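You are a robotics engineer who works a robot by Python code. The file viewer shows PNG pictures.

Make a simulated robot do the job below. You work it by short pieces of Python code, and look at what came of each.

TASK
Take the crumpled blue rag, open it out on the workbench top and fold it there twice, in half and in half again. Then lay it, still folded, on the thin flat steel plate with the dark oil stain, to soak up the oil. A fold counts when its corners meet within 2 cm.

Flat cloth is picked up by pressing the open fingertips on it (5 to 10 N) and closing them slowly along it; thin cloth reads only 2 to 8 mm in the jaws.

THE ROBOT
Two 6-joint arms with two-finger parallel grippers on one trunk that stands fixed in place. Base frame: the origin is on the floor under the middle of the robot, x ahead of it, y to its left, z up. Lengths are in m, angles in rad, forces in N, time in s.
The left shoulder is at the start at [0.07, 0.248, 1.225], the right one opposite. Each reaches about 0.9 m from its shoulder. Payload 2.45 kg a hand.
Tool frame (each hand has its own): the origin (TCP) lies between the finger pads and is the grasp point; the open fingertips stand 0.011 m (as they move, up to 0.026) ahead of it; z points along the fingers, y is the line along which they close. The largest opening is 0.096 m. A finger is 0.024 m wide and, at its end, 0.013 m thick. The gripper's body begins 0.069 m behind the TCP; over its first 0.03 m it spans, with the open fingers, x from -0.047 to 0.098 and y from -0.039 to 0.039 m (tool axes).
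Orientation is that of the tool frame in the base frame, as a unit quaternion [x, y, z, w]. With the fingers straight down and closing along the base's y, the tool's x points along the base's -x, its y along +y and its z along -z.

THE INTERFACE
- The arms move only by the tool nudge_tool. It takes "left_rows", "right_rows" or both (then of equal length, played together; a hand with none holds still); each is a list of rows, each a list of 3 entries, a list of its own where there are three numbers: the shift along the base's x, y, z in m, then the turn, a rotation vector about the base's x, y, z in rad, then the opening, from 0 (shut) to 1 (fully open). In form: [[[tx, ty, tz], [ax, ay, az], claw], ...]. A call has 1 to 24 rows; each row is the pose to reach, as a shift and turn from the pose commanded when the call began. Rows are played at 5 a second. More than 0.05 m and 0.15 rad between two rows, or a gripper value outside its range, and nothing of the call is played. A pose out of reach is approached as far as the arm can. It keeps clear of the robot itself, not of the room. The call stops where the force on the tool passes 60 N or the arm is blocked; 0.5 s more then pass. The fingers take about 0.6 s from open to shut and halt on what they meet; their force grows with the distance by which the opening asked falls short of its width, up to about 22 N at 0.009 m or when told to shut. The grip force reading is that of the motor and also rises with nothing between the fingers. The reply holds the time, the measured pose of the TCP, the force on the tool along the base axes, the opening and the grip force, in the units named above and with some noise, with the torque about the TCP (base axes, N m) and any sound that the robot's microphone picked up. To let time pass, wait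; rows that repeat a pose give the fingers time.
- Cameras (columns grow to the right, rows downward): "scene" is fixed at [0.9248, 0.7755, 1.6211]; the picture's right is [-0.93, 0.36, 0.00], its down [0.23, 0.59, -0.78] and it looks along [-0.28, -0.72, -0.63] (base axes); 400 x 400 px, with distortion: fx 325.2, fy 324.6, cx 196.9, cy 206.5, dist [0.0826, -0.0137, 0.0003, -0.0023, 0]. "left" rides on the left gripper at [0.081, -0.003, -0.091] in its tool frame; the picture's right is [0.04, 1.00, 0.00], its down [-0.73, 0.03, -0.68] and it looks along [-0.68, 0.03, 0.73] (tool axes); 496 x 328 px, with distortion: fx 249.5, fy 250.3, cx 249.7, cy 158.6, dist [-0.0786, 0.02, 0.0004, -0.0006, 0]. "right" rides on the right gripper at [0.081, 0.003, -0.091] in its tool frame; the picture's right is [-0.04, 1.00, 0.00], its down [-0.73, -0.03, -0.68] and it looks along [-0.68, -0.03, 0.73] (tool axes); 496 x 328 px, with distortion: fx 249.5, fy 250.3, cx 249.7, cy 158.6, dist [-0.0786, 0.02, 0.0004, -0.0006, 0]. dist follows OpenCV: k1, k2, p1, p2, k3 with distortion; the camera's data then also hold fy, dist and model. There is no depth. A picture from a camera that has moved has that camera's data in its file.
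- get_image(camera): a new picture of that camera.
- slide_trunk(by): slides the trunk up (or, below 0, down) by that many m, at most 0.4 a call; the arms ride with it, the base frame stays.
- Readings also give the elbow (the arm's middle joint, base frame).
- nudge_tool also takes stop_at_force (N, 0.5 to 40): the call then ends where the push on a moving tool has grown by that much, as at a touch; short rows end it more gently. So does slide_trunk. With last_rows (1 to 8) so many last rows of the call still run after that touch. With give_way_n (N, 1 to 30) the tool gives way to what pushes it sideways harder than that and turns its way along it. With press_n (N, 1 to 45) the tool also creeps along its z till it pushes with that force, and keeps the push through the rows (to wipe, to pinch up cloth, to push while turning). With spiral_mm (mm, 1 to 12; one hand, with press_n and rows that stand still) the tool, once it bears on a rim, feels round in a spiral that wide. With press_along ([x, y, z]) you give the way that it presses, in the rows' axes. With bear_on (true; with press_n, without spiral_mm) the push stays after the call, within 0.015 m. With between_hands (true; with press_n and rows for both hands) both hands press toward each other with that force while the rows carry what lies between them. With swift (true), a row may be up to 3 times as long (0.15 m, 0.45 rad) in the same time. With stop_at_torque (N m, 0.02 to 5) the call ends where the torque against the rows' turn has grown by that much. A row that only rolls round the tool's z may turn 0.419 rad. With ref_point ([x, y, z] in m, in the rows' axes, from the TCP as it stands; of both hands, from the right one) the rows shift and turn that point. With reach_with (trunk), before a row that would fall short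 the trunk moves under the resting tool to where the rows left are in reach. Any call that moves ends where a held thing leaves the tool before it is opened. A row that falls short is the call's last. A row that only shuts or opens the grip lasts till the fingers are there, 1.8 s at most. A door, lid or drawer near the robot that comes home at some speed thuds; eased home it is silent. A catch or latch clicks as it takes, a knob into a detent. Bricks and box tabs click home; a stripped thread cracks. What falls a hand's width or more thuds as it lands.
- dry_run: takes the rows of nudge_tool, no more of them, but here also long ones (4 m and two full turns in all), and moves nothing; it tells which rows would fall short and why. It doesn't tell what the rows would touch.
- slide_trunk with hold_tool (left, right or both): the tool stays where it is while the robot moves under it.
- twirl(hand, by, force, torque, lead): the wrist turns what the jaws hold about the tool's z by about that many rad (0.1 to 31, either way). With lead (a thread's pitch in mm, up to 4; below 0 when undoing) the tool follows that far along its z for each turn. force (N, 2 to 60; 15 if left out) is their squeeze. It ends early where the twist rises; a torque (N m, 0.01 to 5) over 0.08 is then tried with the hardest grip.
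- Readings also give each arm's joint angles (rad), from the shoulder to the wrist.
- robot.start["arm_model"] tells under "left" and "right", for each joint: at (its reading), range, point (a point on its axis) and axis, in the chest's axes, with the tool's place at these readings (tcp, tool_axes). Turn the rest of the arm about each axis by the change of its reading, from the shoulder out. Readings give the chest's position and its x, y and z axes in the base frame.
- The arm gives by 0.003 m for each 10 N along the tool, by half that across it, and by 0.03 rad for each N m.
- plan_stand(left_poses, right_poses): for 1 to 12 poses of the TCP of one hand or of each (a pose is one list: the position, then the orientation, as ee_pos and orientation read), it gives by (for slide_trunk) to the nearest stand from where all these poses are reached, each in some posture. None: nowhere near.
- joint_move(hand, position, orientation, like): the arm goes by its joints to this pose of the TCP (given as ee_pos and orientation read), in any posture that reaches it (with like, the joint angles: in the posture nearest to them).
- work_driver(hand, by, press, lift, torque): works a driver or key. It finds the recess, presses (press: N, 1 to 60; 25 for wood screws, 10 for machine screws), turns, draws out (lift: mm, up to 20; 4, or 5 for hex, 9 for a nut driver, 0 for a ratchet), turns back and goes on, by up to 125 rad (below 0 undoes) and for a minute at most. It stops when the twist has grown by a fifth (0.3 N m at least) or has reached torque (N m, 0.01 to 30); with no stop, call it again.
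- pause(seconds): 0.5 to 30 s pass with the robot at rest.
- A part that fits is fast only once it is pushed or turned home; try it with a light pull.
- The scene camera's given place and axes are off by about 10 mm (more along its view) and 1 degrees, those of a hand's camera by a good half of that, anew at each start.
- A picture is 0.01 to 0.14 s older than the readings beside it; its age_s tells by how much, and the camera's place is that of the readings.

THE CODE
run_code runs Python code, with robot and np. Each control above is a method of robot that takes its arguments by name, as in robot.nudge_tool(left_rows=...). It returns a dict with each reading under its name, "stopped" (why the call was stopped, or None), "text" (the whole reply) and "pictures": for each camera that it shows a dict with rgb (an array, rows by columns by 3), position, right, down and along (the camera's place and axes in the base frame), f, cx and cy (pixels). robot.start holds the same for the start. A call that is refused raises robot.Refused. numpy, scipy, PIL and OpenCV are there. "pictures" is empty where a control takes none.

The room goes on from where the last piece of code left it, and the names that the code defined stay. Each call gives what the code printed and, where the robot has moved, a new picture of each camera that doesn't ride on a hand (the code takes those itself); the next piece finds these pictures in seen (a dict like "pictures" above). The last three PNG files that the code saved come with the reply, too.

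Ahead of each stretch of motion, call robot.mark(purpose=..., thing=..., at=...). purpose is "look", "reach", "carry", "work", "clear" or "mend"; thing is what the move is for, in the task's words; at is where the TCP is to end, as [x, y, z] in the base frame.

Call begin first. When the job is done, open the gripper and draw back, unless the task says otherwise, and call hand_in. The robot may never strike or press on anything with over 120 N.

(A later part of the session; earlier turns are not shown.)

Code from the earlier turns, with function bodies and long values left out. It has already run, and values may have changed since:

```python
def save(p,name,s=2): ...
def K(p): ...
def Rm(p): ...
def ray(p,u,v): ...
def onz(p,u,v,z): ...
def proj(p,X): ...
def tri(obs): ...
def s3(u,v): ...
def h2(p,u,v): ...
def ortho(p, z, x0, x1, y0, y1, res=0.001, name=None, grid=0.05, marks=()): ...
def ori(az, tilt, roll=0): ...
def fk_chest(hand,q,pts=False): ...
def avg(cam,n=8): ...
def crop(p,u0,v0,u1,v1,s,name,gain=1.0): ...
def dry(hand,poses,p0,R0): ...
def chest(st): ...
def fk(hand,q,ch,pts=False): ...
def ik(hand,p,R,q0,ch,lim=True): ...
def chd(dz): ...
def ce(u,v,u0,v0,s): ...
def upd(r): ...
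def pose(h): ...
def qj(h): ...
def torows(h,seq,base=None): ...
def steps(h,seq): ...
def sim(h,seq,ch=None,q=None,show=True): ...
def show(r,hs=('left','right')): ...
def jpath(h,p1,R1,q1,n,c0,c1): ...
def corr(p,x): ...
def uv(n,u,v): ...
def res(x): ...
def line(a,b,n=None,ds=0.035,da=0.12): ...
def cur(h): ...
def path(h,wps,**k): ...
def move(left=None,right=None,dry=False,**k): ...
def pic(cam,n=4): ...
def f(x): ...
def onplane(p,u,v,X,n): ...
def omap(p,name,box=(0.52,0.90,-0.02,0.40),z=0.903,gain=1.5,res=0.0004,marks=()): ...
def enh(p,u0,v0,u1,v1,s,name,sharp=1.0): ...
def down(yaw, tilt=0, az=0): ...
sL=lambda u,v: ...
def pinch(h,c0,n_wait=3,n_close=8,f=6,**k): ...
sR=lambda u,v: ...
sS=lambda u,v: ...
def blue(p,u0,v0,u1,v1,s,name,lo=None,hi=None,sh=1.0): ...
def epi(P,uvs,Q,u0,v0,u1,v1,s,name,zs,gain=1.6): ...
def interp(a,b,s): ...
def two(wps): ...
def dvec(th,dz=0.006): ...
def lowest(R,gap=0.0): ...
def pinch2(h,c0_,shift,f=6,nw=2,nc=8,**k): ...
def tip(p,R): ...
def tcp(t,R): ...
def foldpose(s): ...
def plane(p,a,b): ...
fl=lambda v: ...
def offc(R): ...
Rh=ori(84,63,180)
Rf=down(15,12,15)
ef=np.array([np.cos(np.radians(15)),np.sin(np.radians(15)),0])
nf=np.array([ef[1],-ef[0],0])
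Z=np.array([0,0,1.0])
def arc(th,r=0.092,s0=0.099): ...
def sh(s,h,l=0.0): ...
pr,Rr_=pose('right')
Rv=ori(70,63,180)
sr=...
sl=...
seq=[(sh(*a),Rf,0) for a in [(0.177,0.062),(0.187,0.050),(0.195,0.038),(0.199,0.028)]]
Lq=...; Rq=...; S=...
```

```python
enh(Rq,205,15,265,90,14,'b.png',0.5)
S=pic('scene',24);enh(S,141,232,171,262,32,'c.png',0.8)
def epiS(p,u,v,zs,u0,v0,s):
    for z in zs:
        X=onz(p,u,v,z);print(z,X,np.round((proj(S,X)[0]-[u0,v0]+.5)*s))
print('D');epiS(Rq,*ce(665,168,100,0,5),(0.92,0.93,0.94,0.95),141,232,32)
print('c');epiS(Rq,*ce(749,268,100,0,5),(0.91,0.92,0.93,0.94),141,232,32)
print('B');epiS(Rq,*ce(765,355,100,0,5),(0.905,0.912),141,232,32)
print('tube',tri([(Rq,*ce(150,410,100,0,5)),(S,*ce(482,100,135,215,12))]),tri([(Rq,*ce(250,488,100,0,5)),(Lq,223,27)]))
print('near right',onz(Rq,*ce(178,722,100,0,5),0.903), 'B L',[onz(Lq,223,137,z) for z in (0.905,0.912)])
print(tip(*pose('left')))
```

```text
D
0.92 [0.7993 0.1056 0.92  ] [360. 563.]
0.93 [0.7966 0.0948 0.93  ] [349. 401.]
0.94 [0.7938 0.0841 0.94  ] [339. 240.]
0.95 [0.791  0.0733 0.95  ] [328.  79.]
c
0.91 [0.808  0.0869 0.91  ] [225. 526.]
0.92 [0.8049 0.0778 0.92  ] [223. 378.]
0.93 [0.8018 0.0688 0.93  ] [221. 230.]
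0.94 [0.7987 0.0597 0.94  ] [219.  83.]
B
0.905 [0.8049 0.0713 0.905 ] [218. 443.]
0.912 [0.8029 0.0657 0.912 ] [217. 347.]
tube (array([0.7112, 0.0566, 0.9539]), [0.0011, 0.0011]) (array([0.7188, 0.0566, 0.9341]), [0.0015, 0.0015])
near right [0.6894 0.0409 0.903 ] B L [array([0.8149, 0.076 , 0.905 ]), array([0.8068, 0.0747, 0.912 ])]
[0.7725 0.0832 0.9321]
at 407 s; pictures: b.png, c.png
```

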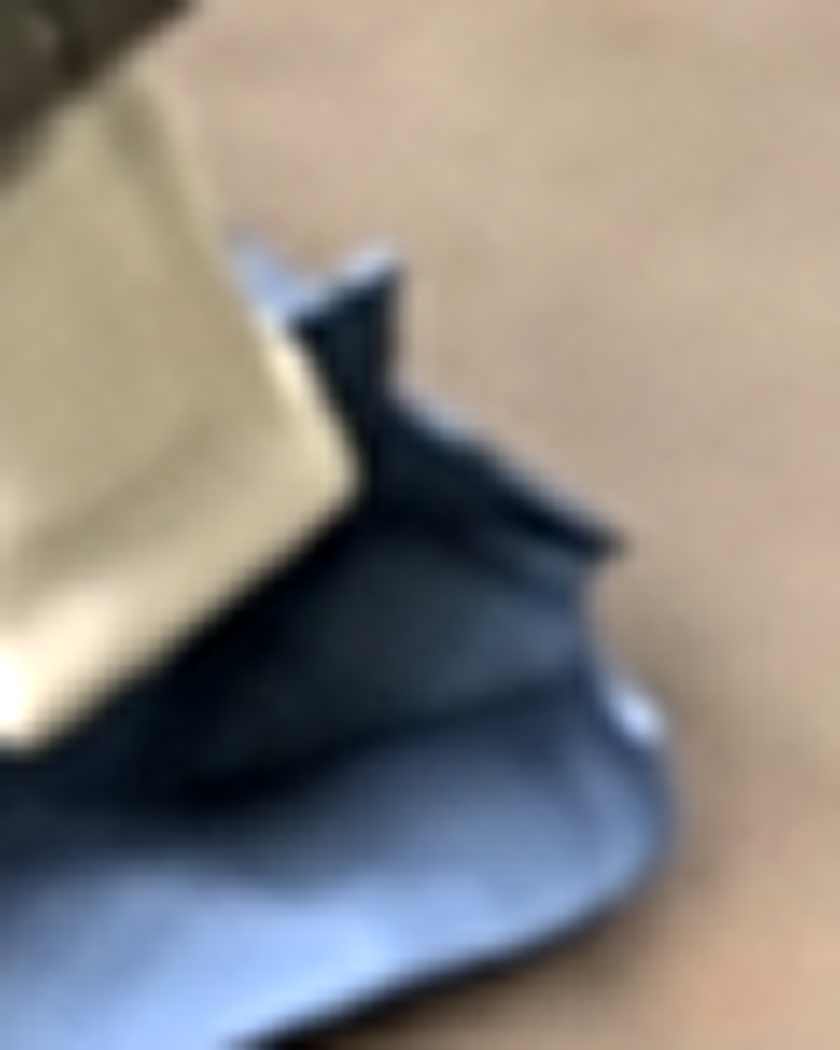

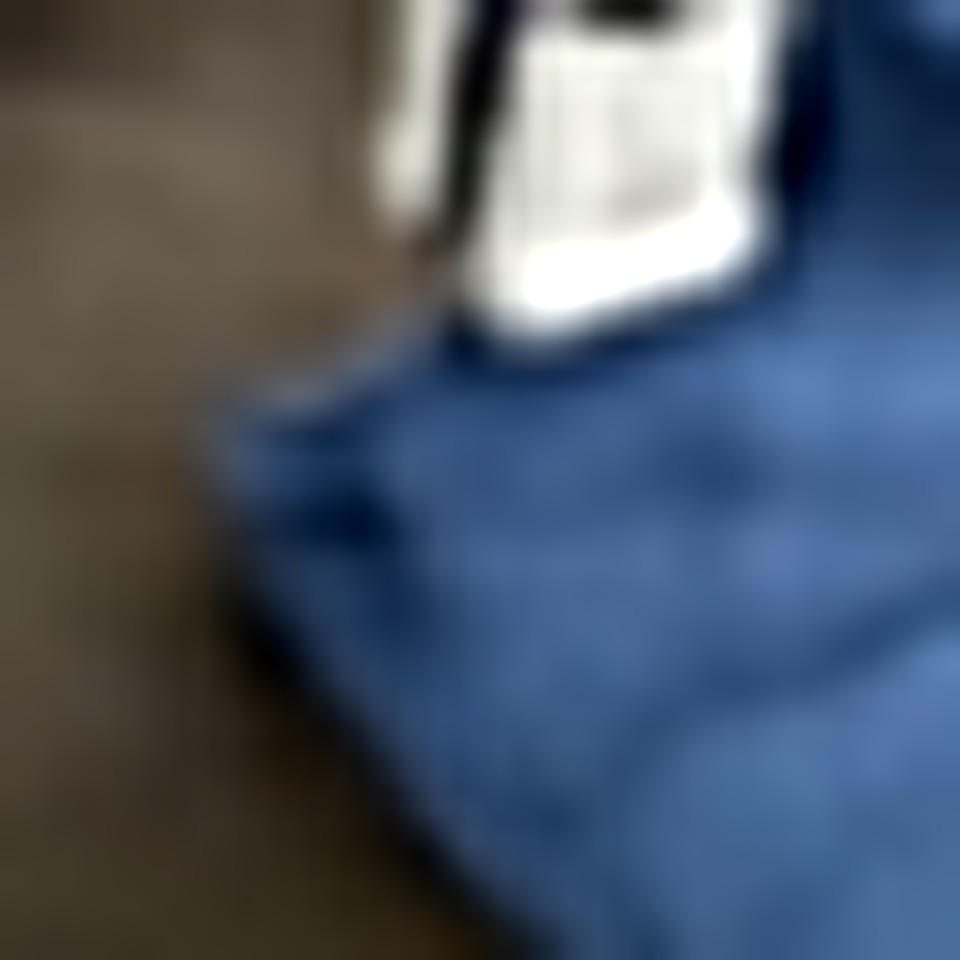

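```python
seq=[(sh(*a),Rf,0) for a in [(0.202,0.021,-0.006),(0.204,0.014,-0.011),(0.204,0.007,-0.012)]]
if move(left=seq,dry=True):
    move(left=seq)
    Lq=pic('left',6);save(Lq,'L.png');Rq=pic('right',8);enh(Rq,100,0,300,160,5,'b.png',0.4)
    S=pic('scene',16);enh(S,135,215,215,285,12,'c.png',0.7)
```

```text
3 [(np.float64(0.0102), 0.0053)] every row is in reach
stopped None t 408.3
left [0.7569, 0.0749, 0.9362] F [0.8, 0.6, -0.7] gap 0.002 14.8 q [1.894, -0.298, 0.0, 0.728, -0.021, -0.963, 0.562]
chest [0.0045, -0.0007, 1.1561] []
at 408 s; pictures: scene, L.png, b.png, c.png
```

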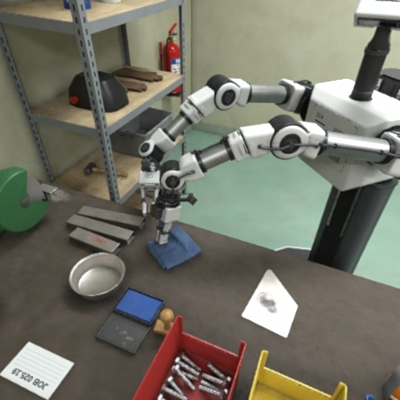

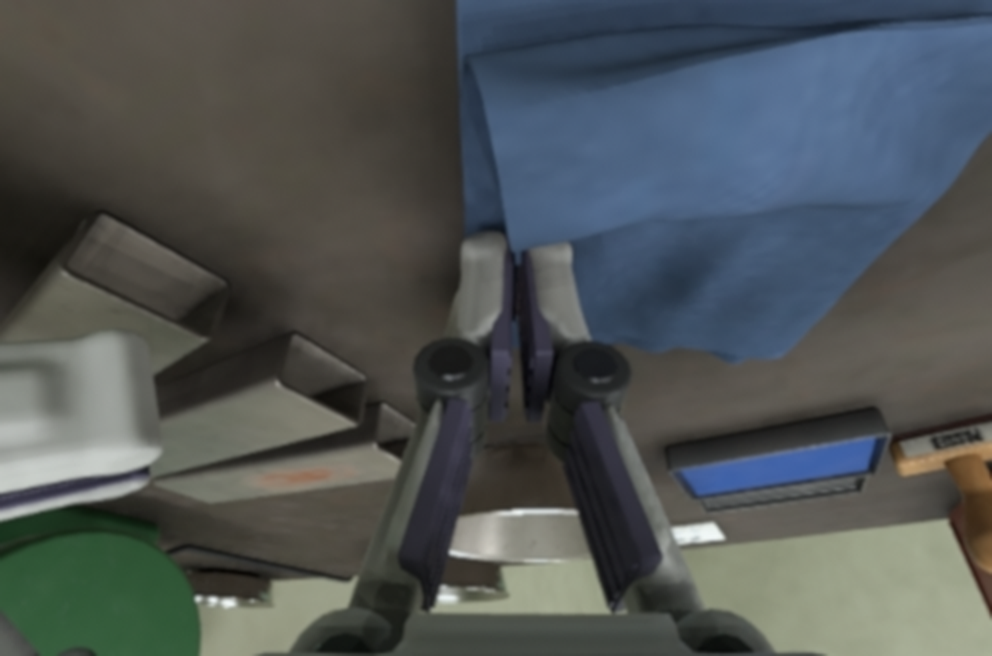

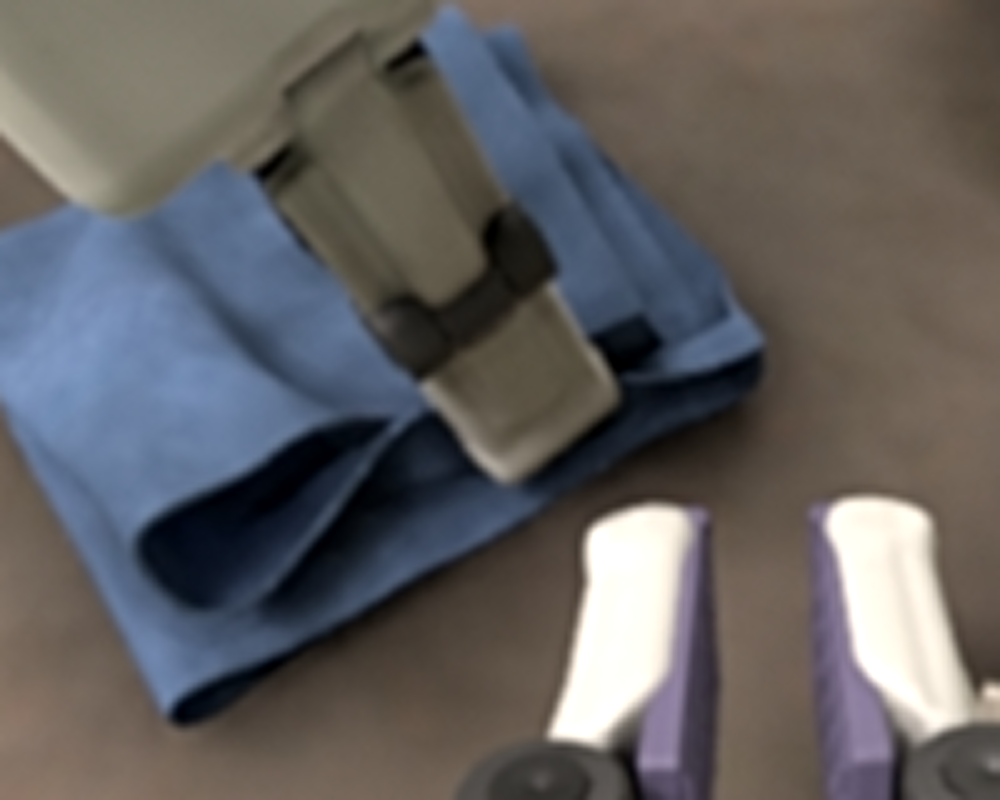

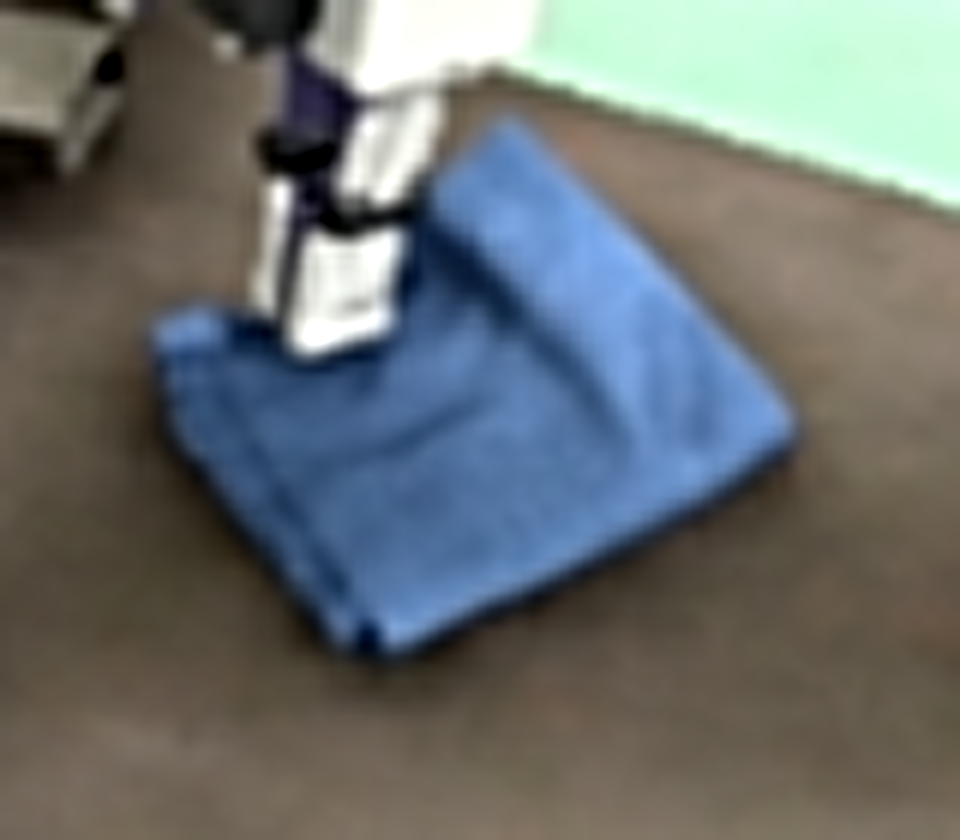

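```python
enh(Rq,210,45,265,100,18,'b.png',0.5)
S=pic('scene',24);enh(S,141,232,171,262,32,'c.png',0.8)
print('D');epiS(Rq,*ce(640,316,100,0,5),(0.91,0.915,0.92,0.925,0.93),141,232,32)
print('c');epiS(Rq,*ce(766,345,100,0,5),(0.91,0.915,0.92),141,232,32)
print('tube',tri([(Rq,*ce(135,550,100,0,5)),(S,*ce(512,118,135,215,12))]),tri([(Rq,*ce(190,610,100,0,5)),(Lq,233,29)]))
print('near right',onz(Rq,*ce(178,725,100,0,5),0.902),'hem',onz(Rq,*ce(540,515,100,0,5),0.903),onz(Rq,*ce(745,400,100,0,5),0.904))
print(tip(*pose('left')))
```

```text
D
0.91 [0.7863 0.0839 0.91  ] [440. 443.]
0.915 [0.7854 0.0794 0.915 ] [433. 372.]
0.92 [0.7844 0.075  0.92  ] [426. 301.]
0.925 [0.7835 0.0705 0.925 ] [418. 230.]
0.93 [0.7826 0.0661 0.93  ] [411. 159.]
c
0.91 [0.8047 0.0692 0.91  ] [210. 391.]
0.915 [0.8033 0.0651 0.915 ] [209. 321.]
0.92 [0.8018 0.0611 0.92  ] [209. 252.]
tube (array([0.7003, 0.0486, 0.9376]), [0.0007, 0.0007]) (array([0.7018, 0.0495, 0.9203]), [0.0012, 0.0012])
near right [0.6892 0.0409 0.902 ] hem [0.7574 0.0556 0.903 ] [0.7985 0.064  0.904 ]
[0.7622 0.0762 0.9108]
at 408 s; pictures: b.png, c.png
```

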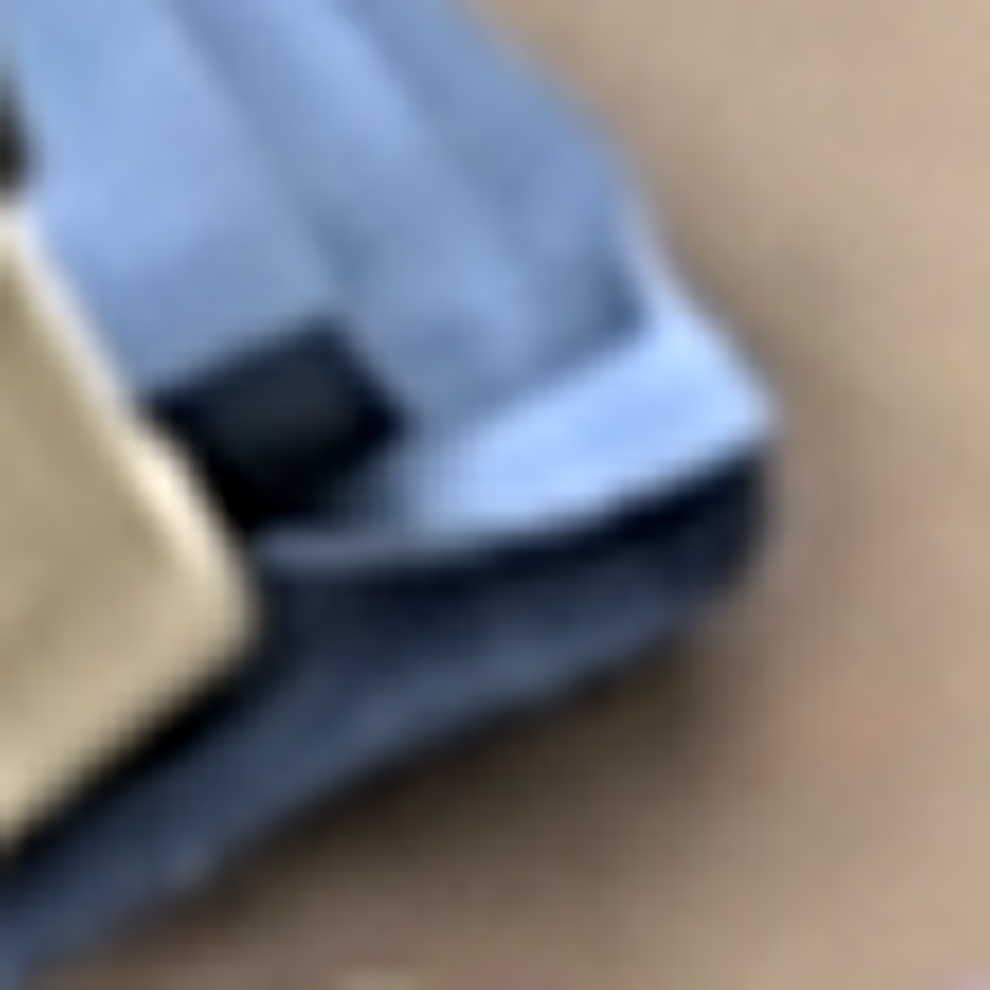

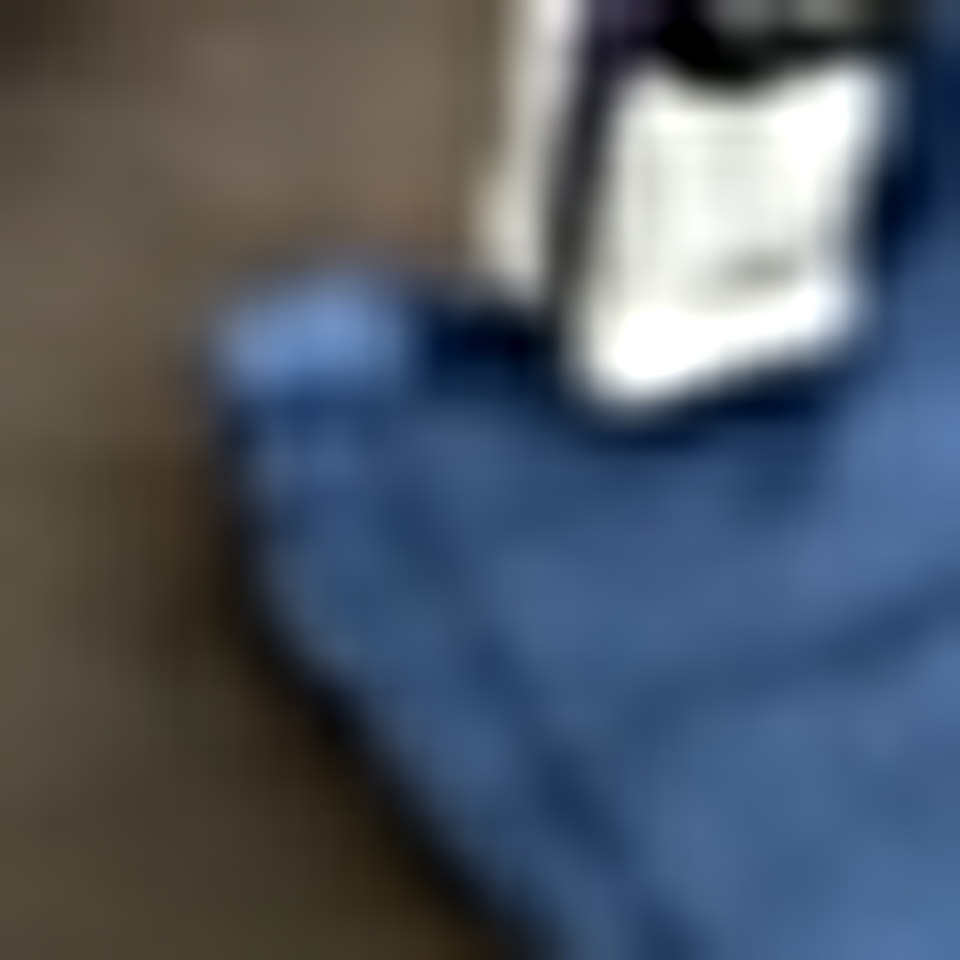

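```python
seq=[(sh(*a),Rf,0) for a in [(0.201,0.014,-0.009),(0.198,0.013,-0.0055),(0.198,0.005,-0.0055)]]
move(left=seq)
r=upd(robot.nudge_tool(left_rows=[[[0,0,-0.003],[0,0,0],0],[[0,0,-0.006],[0,0,0],0]],stop_at_force=1.5));show(r,('left',))
p0=pose('left')[0]
robot.mark(purpose='clear',thing='folded blue rag',at=fl(p0-0.015*nf+Z*0.04))
move(left=[(p0+0.004*nf,Rf,0.10),(p0+0.008*nf,Rf,0.20),(p0+0.008*nf,Rf,0.20)])
Lq=pic('left',6);save(Lq,'L.png');Rq=pic('right',8);enh(Rq,100,0,300,160,5,'b.png',0.4)
S=pic('scene',16);enh(S,135,215,215,285,12,'c.png',0.7)
```

```text
stopped None t 409.6
left [0.7611, 0.0799, 0.9354] F [-0.1, -0.7, -0.2] gap 0.002 13.9 q [1.862, -0.284, 0.0, 0.668, -0.037, -1.005, 0.564]
chest [0.0043, -0.0007, 1.1561] []
stopped stopped in row 2 (left hand): the force on the tool changed by as much as was asked; the commanded pose now lies on the row's line, as far along as the tool got t 410.9
left [0.7613, 0.0804, 0.9314] F [-0.6, 0.1, 0.4] gap 0.002 14.7 q [1.854, -0.284, 0.0, 0.661, -0.038, -1.004, 0.565]
chest [0.0044, -0.0007, 1.1561] []
stopped None t 411.6
left [0.7637, 0.0711, 0.9307] F [-0.6, 0.7, 1.9] gap 0.0186 0.4 q [1.836, -0.295, 0.0, 0.623, -0.042, -1.018, 0.569]
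chest [0.0042, -0.0007, 1.1561] []
at 412 s; pictures: scene, L.png, b.png, c.png
```

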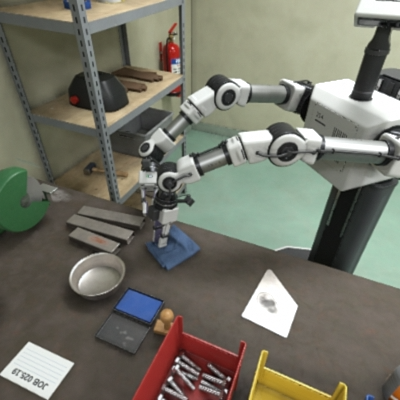

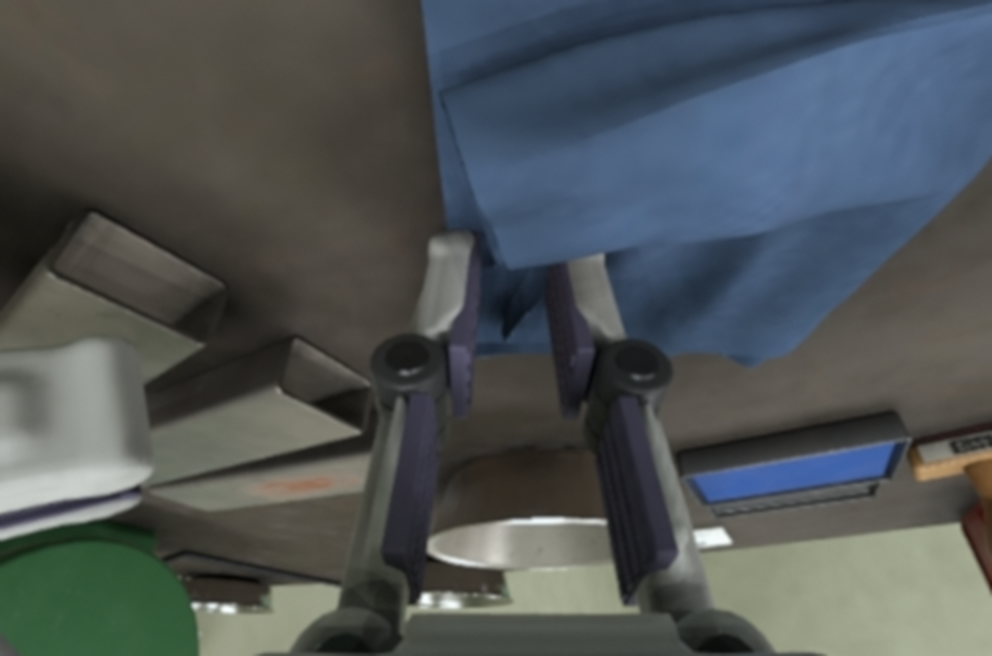

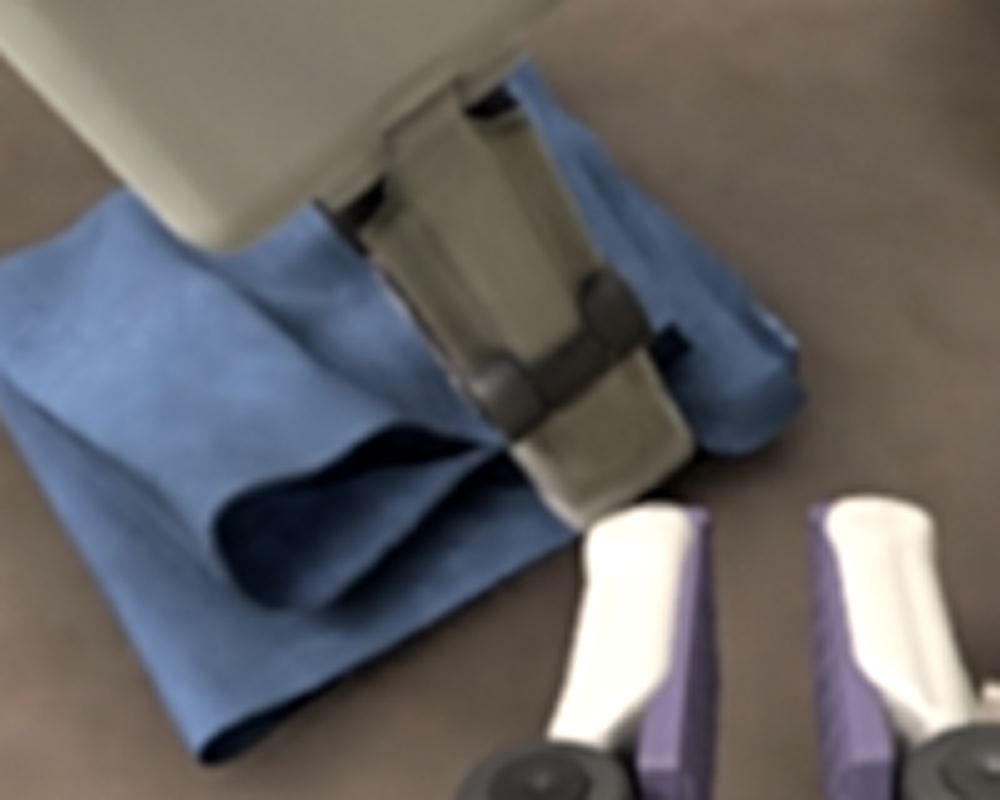

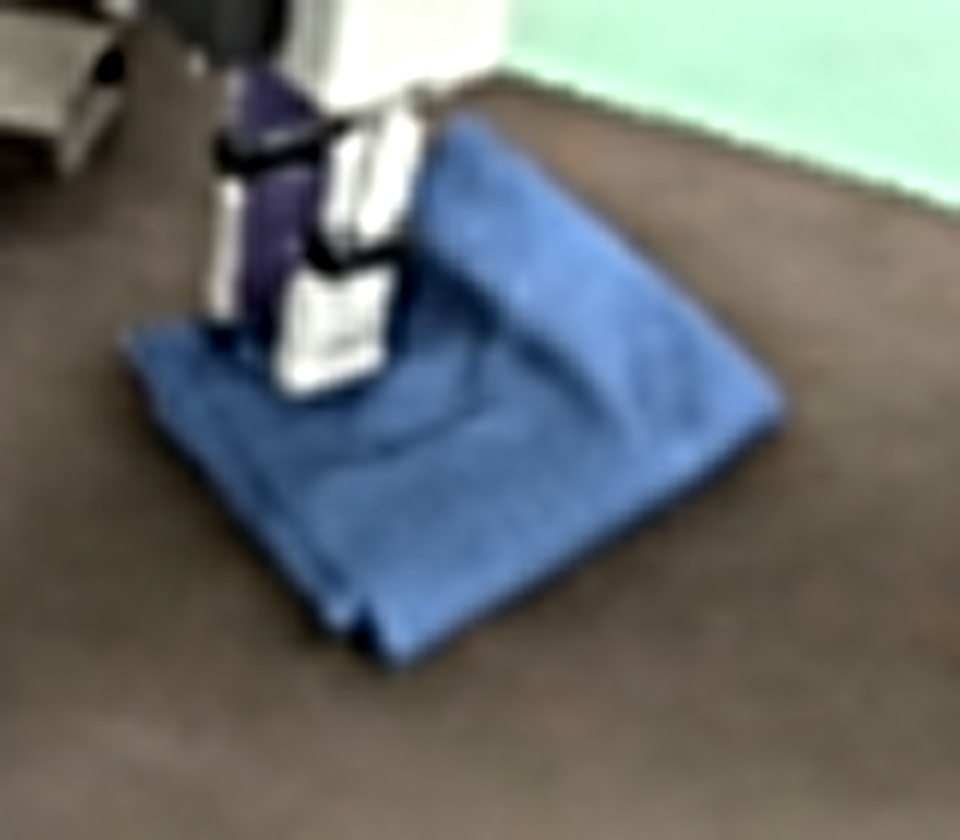

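```python
p0=pose('left')[0]
move(left=[(p0+Z*0.012,Rf,0.20),(p0+Z*0.032-0.008*nf,Rf,0.25),(p0+Z*0.052-0.028*nf,Rf,0.35)])
Lq=pic('left',8);save(Lq,'L.png');Rq=pic('right',10);enh(Rq,100,0,300,160,5,'b.png',0.4)
S=pic('scene',16);enh(S,135,215,215,285,12,'c.png',0.7)
```

```text
stopped None t 412.7
left [0.7555, 0.0987, 0.9821] F [0.2, 0.1, 0.2] gap 0.0334 0.1 q [1.99, -0.262, 0.0, 0.794, 0.002, -0.99, 0.508]
chest [0.0042, -0.0004, 1.1561] []
at 413 s; pictures: scene, L.png, b.png, c.png
```

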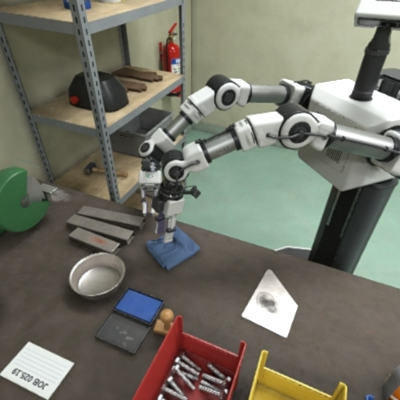

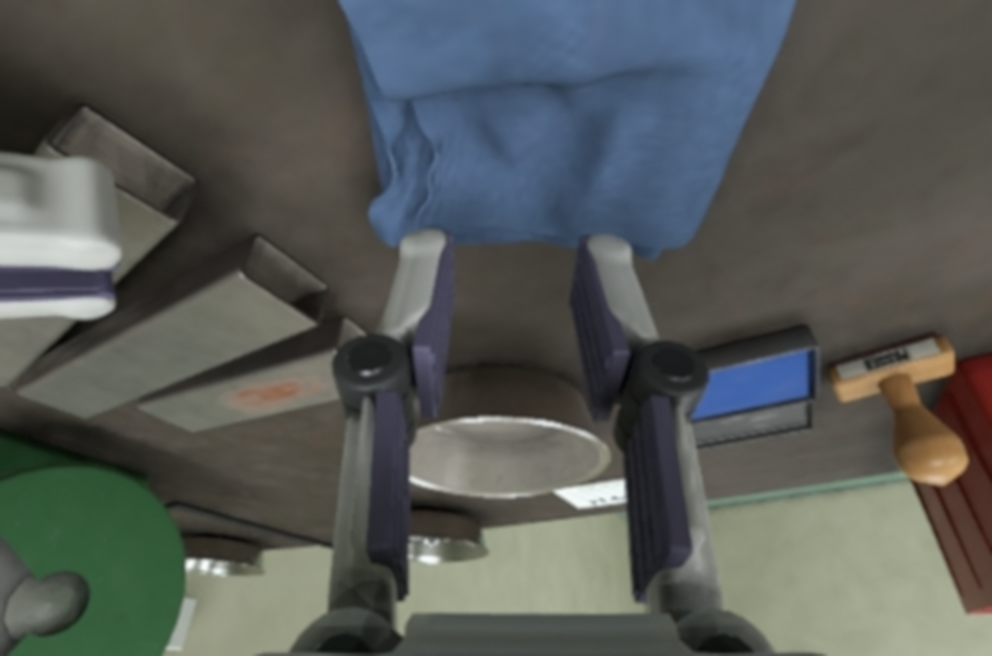

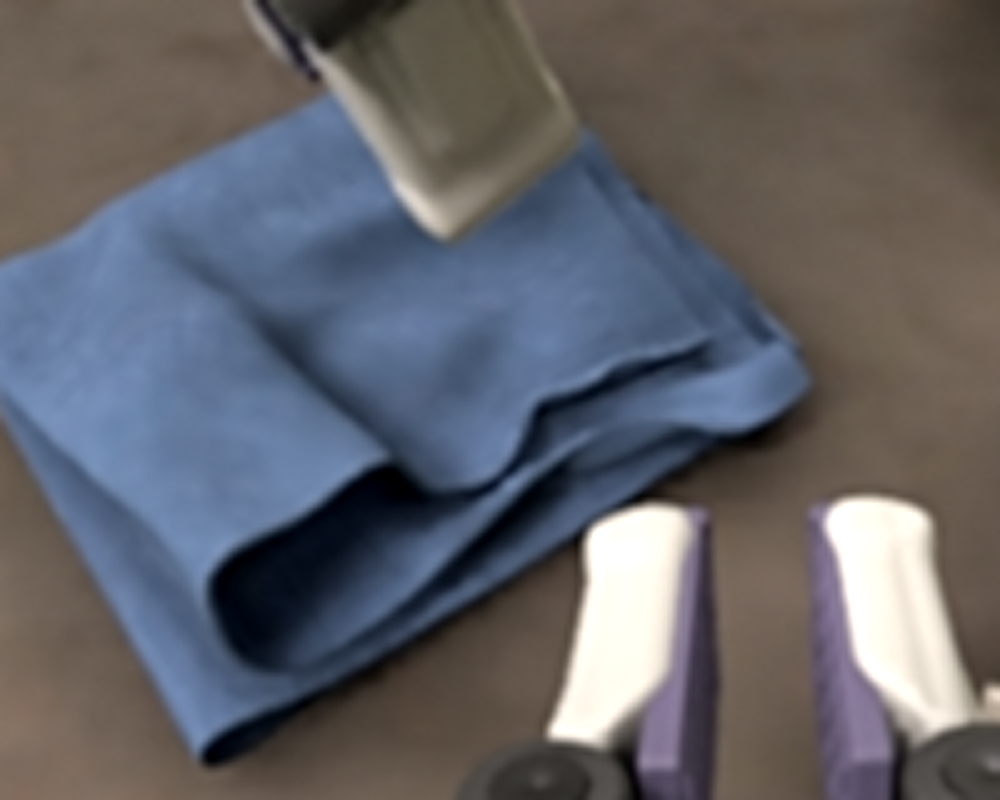

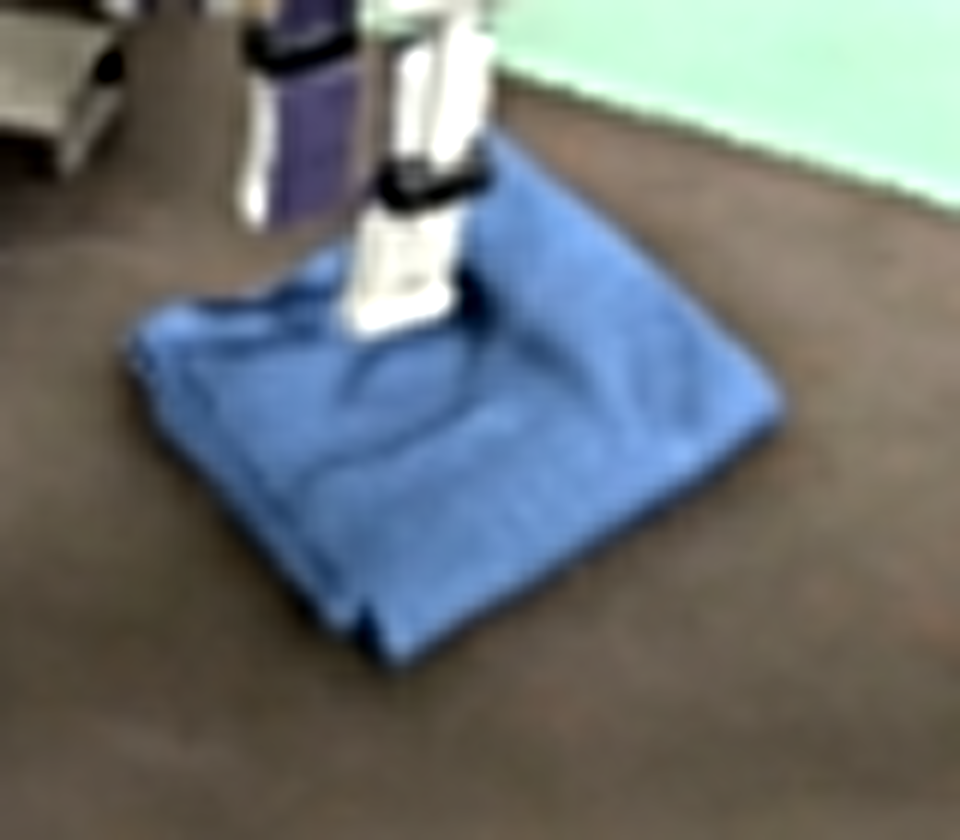

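```python
enh(Rq,195,40,275,100,13,'b.png',0.6)
enh(Lq,175,30,245,130,10,'a.png',0.7)
omap(Rq,'mR.png',box=(0.65,0.83,0.02,0.20),z=0.912,gain=1.7,res=0.0002)
print('D',tri([(Rq,*ce(712,338,100,0,5)),(Lq,209,110)]))
for z in (0.905,0.91,0.915,0.92):
    X=onz(Rq,*ce(712,338,100,0,5),z);print('D',z,X,(proj(Lq,X)[0]-[175,30]+.5)*10)
    X=onz(Rq,*ce(813,385,100,0,5),z);print('c',z,X,(proj(Lq,X)[0]-[175,30]+.5)*10)
```

```text
D (array([0.7978, 0.0772, 0.9085]), [0.0015, 0.0015])
D 0.905 [0.7976 0.0786 0.905 ] [361.5563 757.2037]
c 0.905 [0.8105 0.0618 0.905 ] [128.6357 828.5388]
D 0.91 [0.7964 0.0744 0.91  ] [302.2687 779.3896]
c 0.91 [0.809  0.0581 0.91  ] [ 72.3348 849.9064]
D 0.915 [0.7951 0.0702 0.915 ] [239.9646 802.7771]
c 0.915 [0.8074 0.0544 0.915 ] [ 13.2166 872.4092]
D 0.92 [0.7939 0.066  0.92  ] [174.4293 827.4577]
c 0.92 [0.8058 0.0507 0.92  ] [-48.9182 896.1324]
at 413 s; pictures: b.png, a.png, mR.png
```

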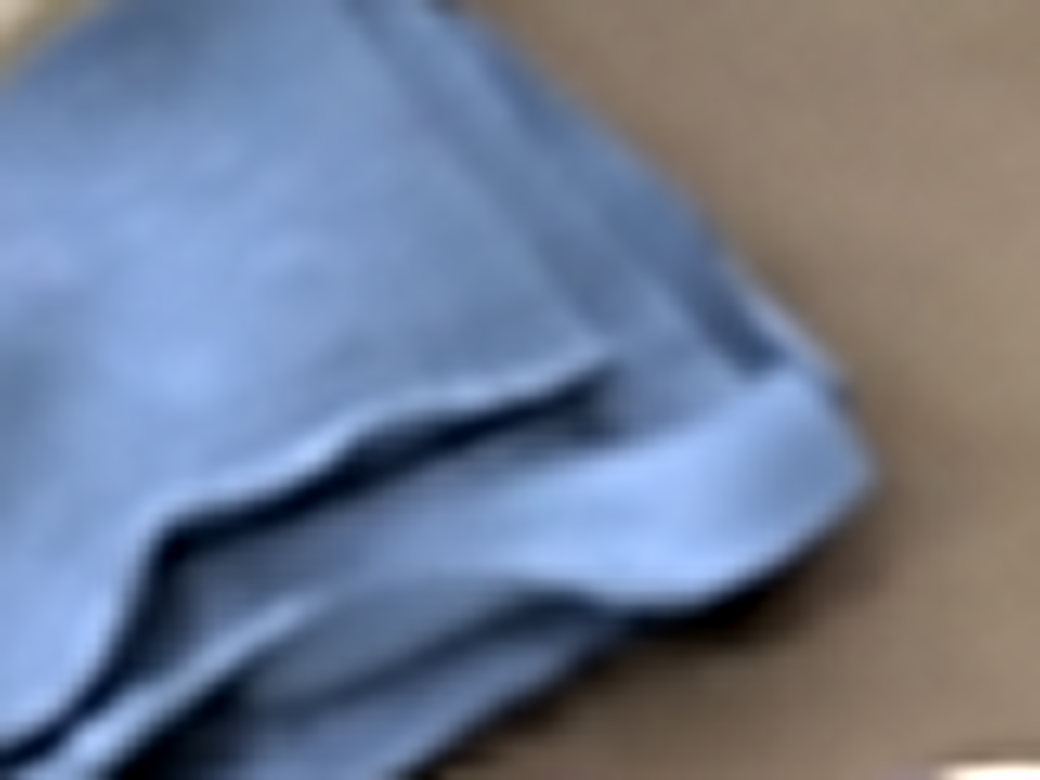

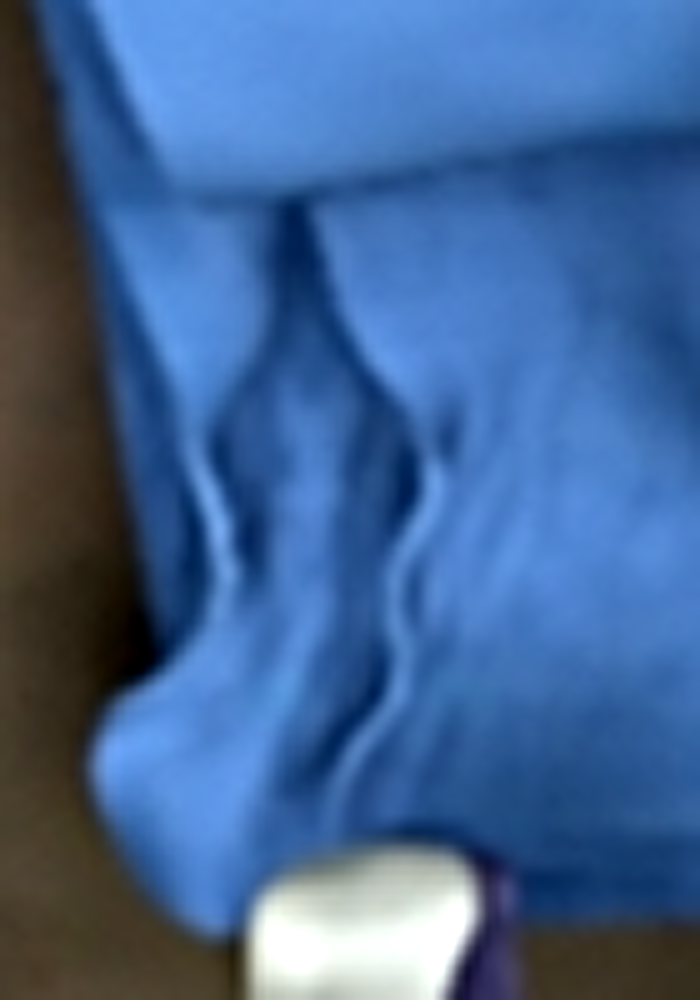

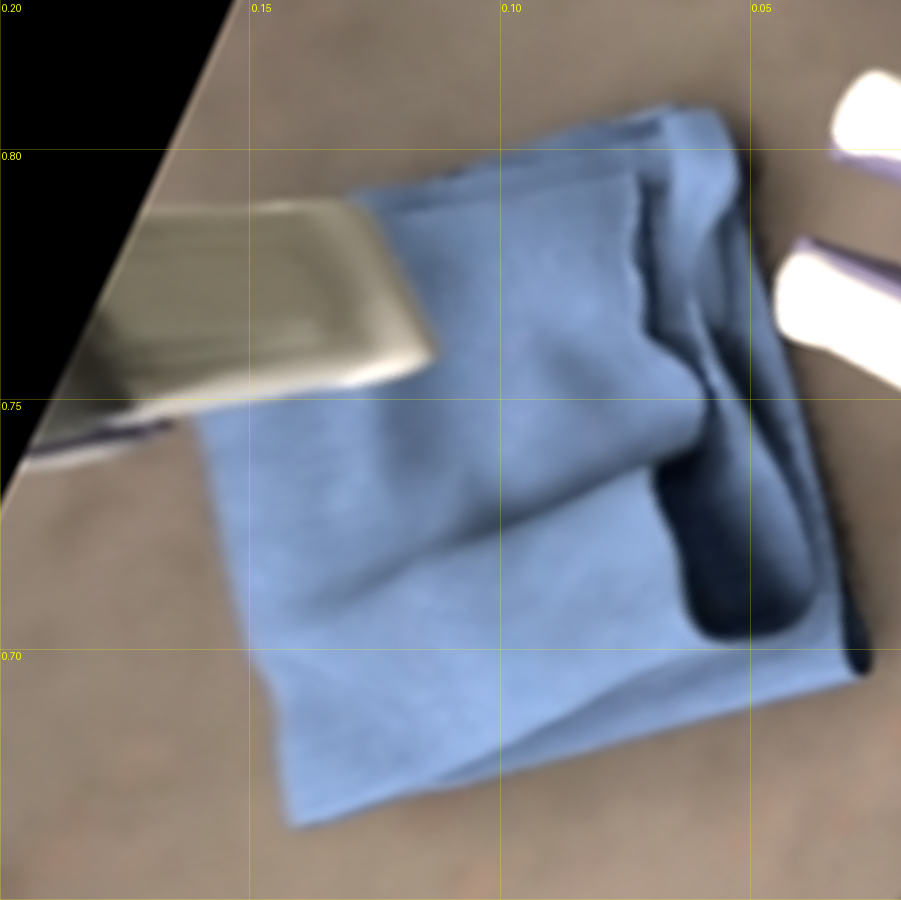

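```python
def RL(a,b): return tri([(Rq,*ce(*a,195,40,13)),(Lq,*ce(*b,175,30,10))])
for n_,a,b in [('D',(610,350),(330,815)),('D1',(370,420),(405,690)),('D2',(165,525),(435,480)),('D3',(20,750),(325,260)),('c1',(690,610),(95,760)),('c2',(330,595),(228,560)),('c3',(200,665),(195,440)),('cfar',(800,375),(215,940)),('ctip',(872,480),(130,870))]:
    print(n_,*RL(a,b))
S=pic('scene',24);enh(S,139,230,174,265,28,'c.png',0.8)
for n_,X in [('D',[0.797,0.077,0.909]),('c',[0.81,0.061,0.905])]: print(n_,(proj(S,X)[0]-[139,230]+.5)*28)
print('NR',onz(Rq,*ce(205,768,100,0,5),0.902))
print('crease far',tri([(Lq,346,124),(S,*ce(402,668,135,215,12))]),'inner',tri([(Lq,327,129),(S,*ce(340,635,135,215,12))]))
print('near crease',onz(Rq,*ce(-15,300,100,0,5),0.91),onz(S,*ce(790,405,135,215,12),0.91))
```

```text
D [0.797  0.0762 0.9107] [0.0014, 0.0014]
D1 [0.7811 0.0784 0.911 ] [0.0031, 0.0031]
D2 [0.7656 0.0775 0.9079] [0.0027, 0.0027]
D3 [0.7522 0.067  0.905 ] [0.0039, 0.0039]
c1 [0.7963 0.0573 0.9088] [0.0033, 0.0033]
c2 [0.7738 0.0651 0.911 ] [0.0026, 0.0026]
c3 [0.7641 0.062  0.9122] [0.0024, 0.0024]
cfar [0.8084 0.0686 0.9136] [0.0029, 0.0029]
ctip [0.8105 0.0618 0.9076] [0.0016, 0.0016]
D [328.5195 433.8061]
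c [177.0903 392.8602]
NR [0.6918 0.0317 0.902 ]
crease far (array([0.7784, 0.1883, 0.9088]), [0.0026, 0.0026]) inner (array([0.7884, 0.1752, 0.9101]), [0.0015, 0.0015])
near crease [0.6727 0.1385 0.91  ] [0.6603 0.1463 0.91  ]
at 413 s; pictures: c.png
```

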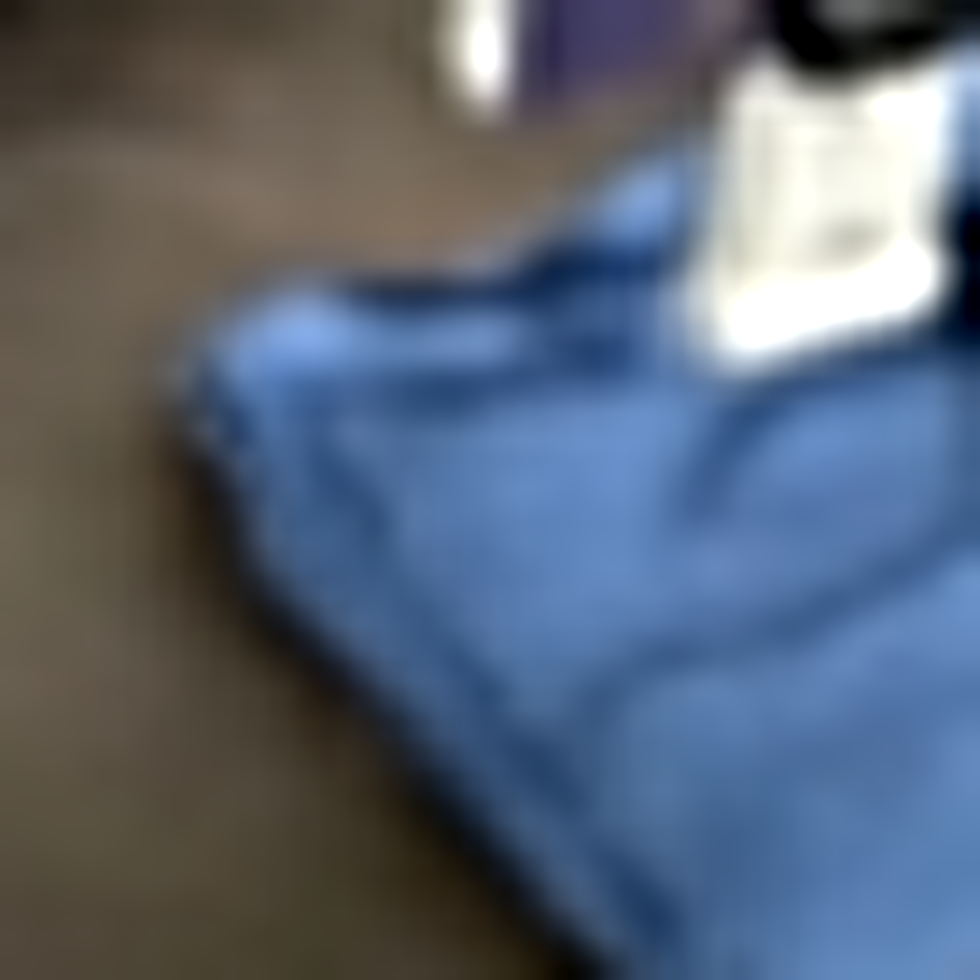

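```python
ps=np.array([0.7692,0.0996,0.9328]);dsw=0.94*nf+0.34*ef
robot.mark(purpose='work',thing='top layer of the folded blue rag, stroked onto the corners',at=fl(ps+0.02*dsw))
seq=[(ps+Z*0.028,Rf,0.1),(ps+Z*0.010,Rf,0.0),(ps+Z*0.002,Rf,0.0),(ps,Rf,0.0),(ps+0.004*dsw,Rf,0),(ps+0.008*dsw,Rf,0),(ps+0.011*dsw,Rf,0)]
if move(left=seq,dry=True):
    move(left=seq)
    Lq2=pic('left',6);save(Lq2,'L.png');Rq2=pic('right',10);enh(Rq2,100,0,300,160,5,'b.png',0.4)
    S=pic('scene',16);enh(S,135,215,215,285,12,'c.png',0.7)
```

```text
7 [(np.float64(0.0253), 0.005)] every row is in reach
stopped None t 415.3
left [0.7755, 0.0918, 0.9316] F [0.3, 0.9, -0.1] gap 0.0001 18.1 q [1.792, -0.255, 0.0, 0.529, -0.047, -1.068, 0.532]
chest [0.0045, -0.0006, 1.1561] []
at 415 s; pictures: scene, L.png, b.png, c.png
```

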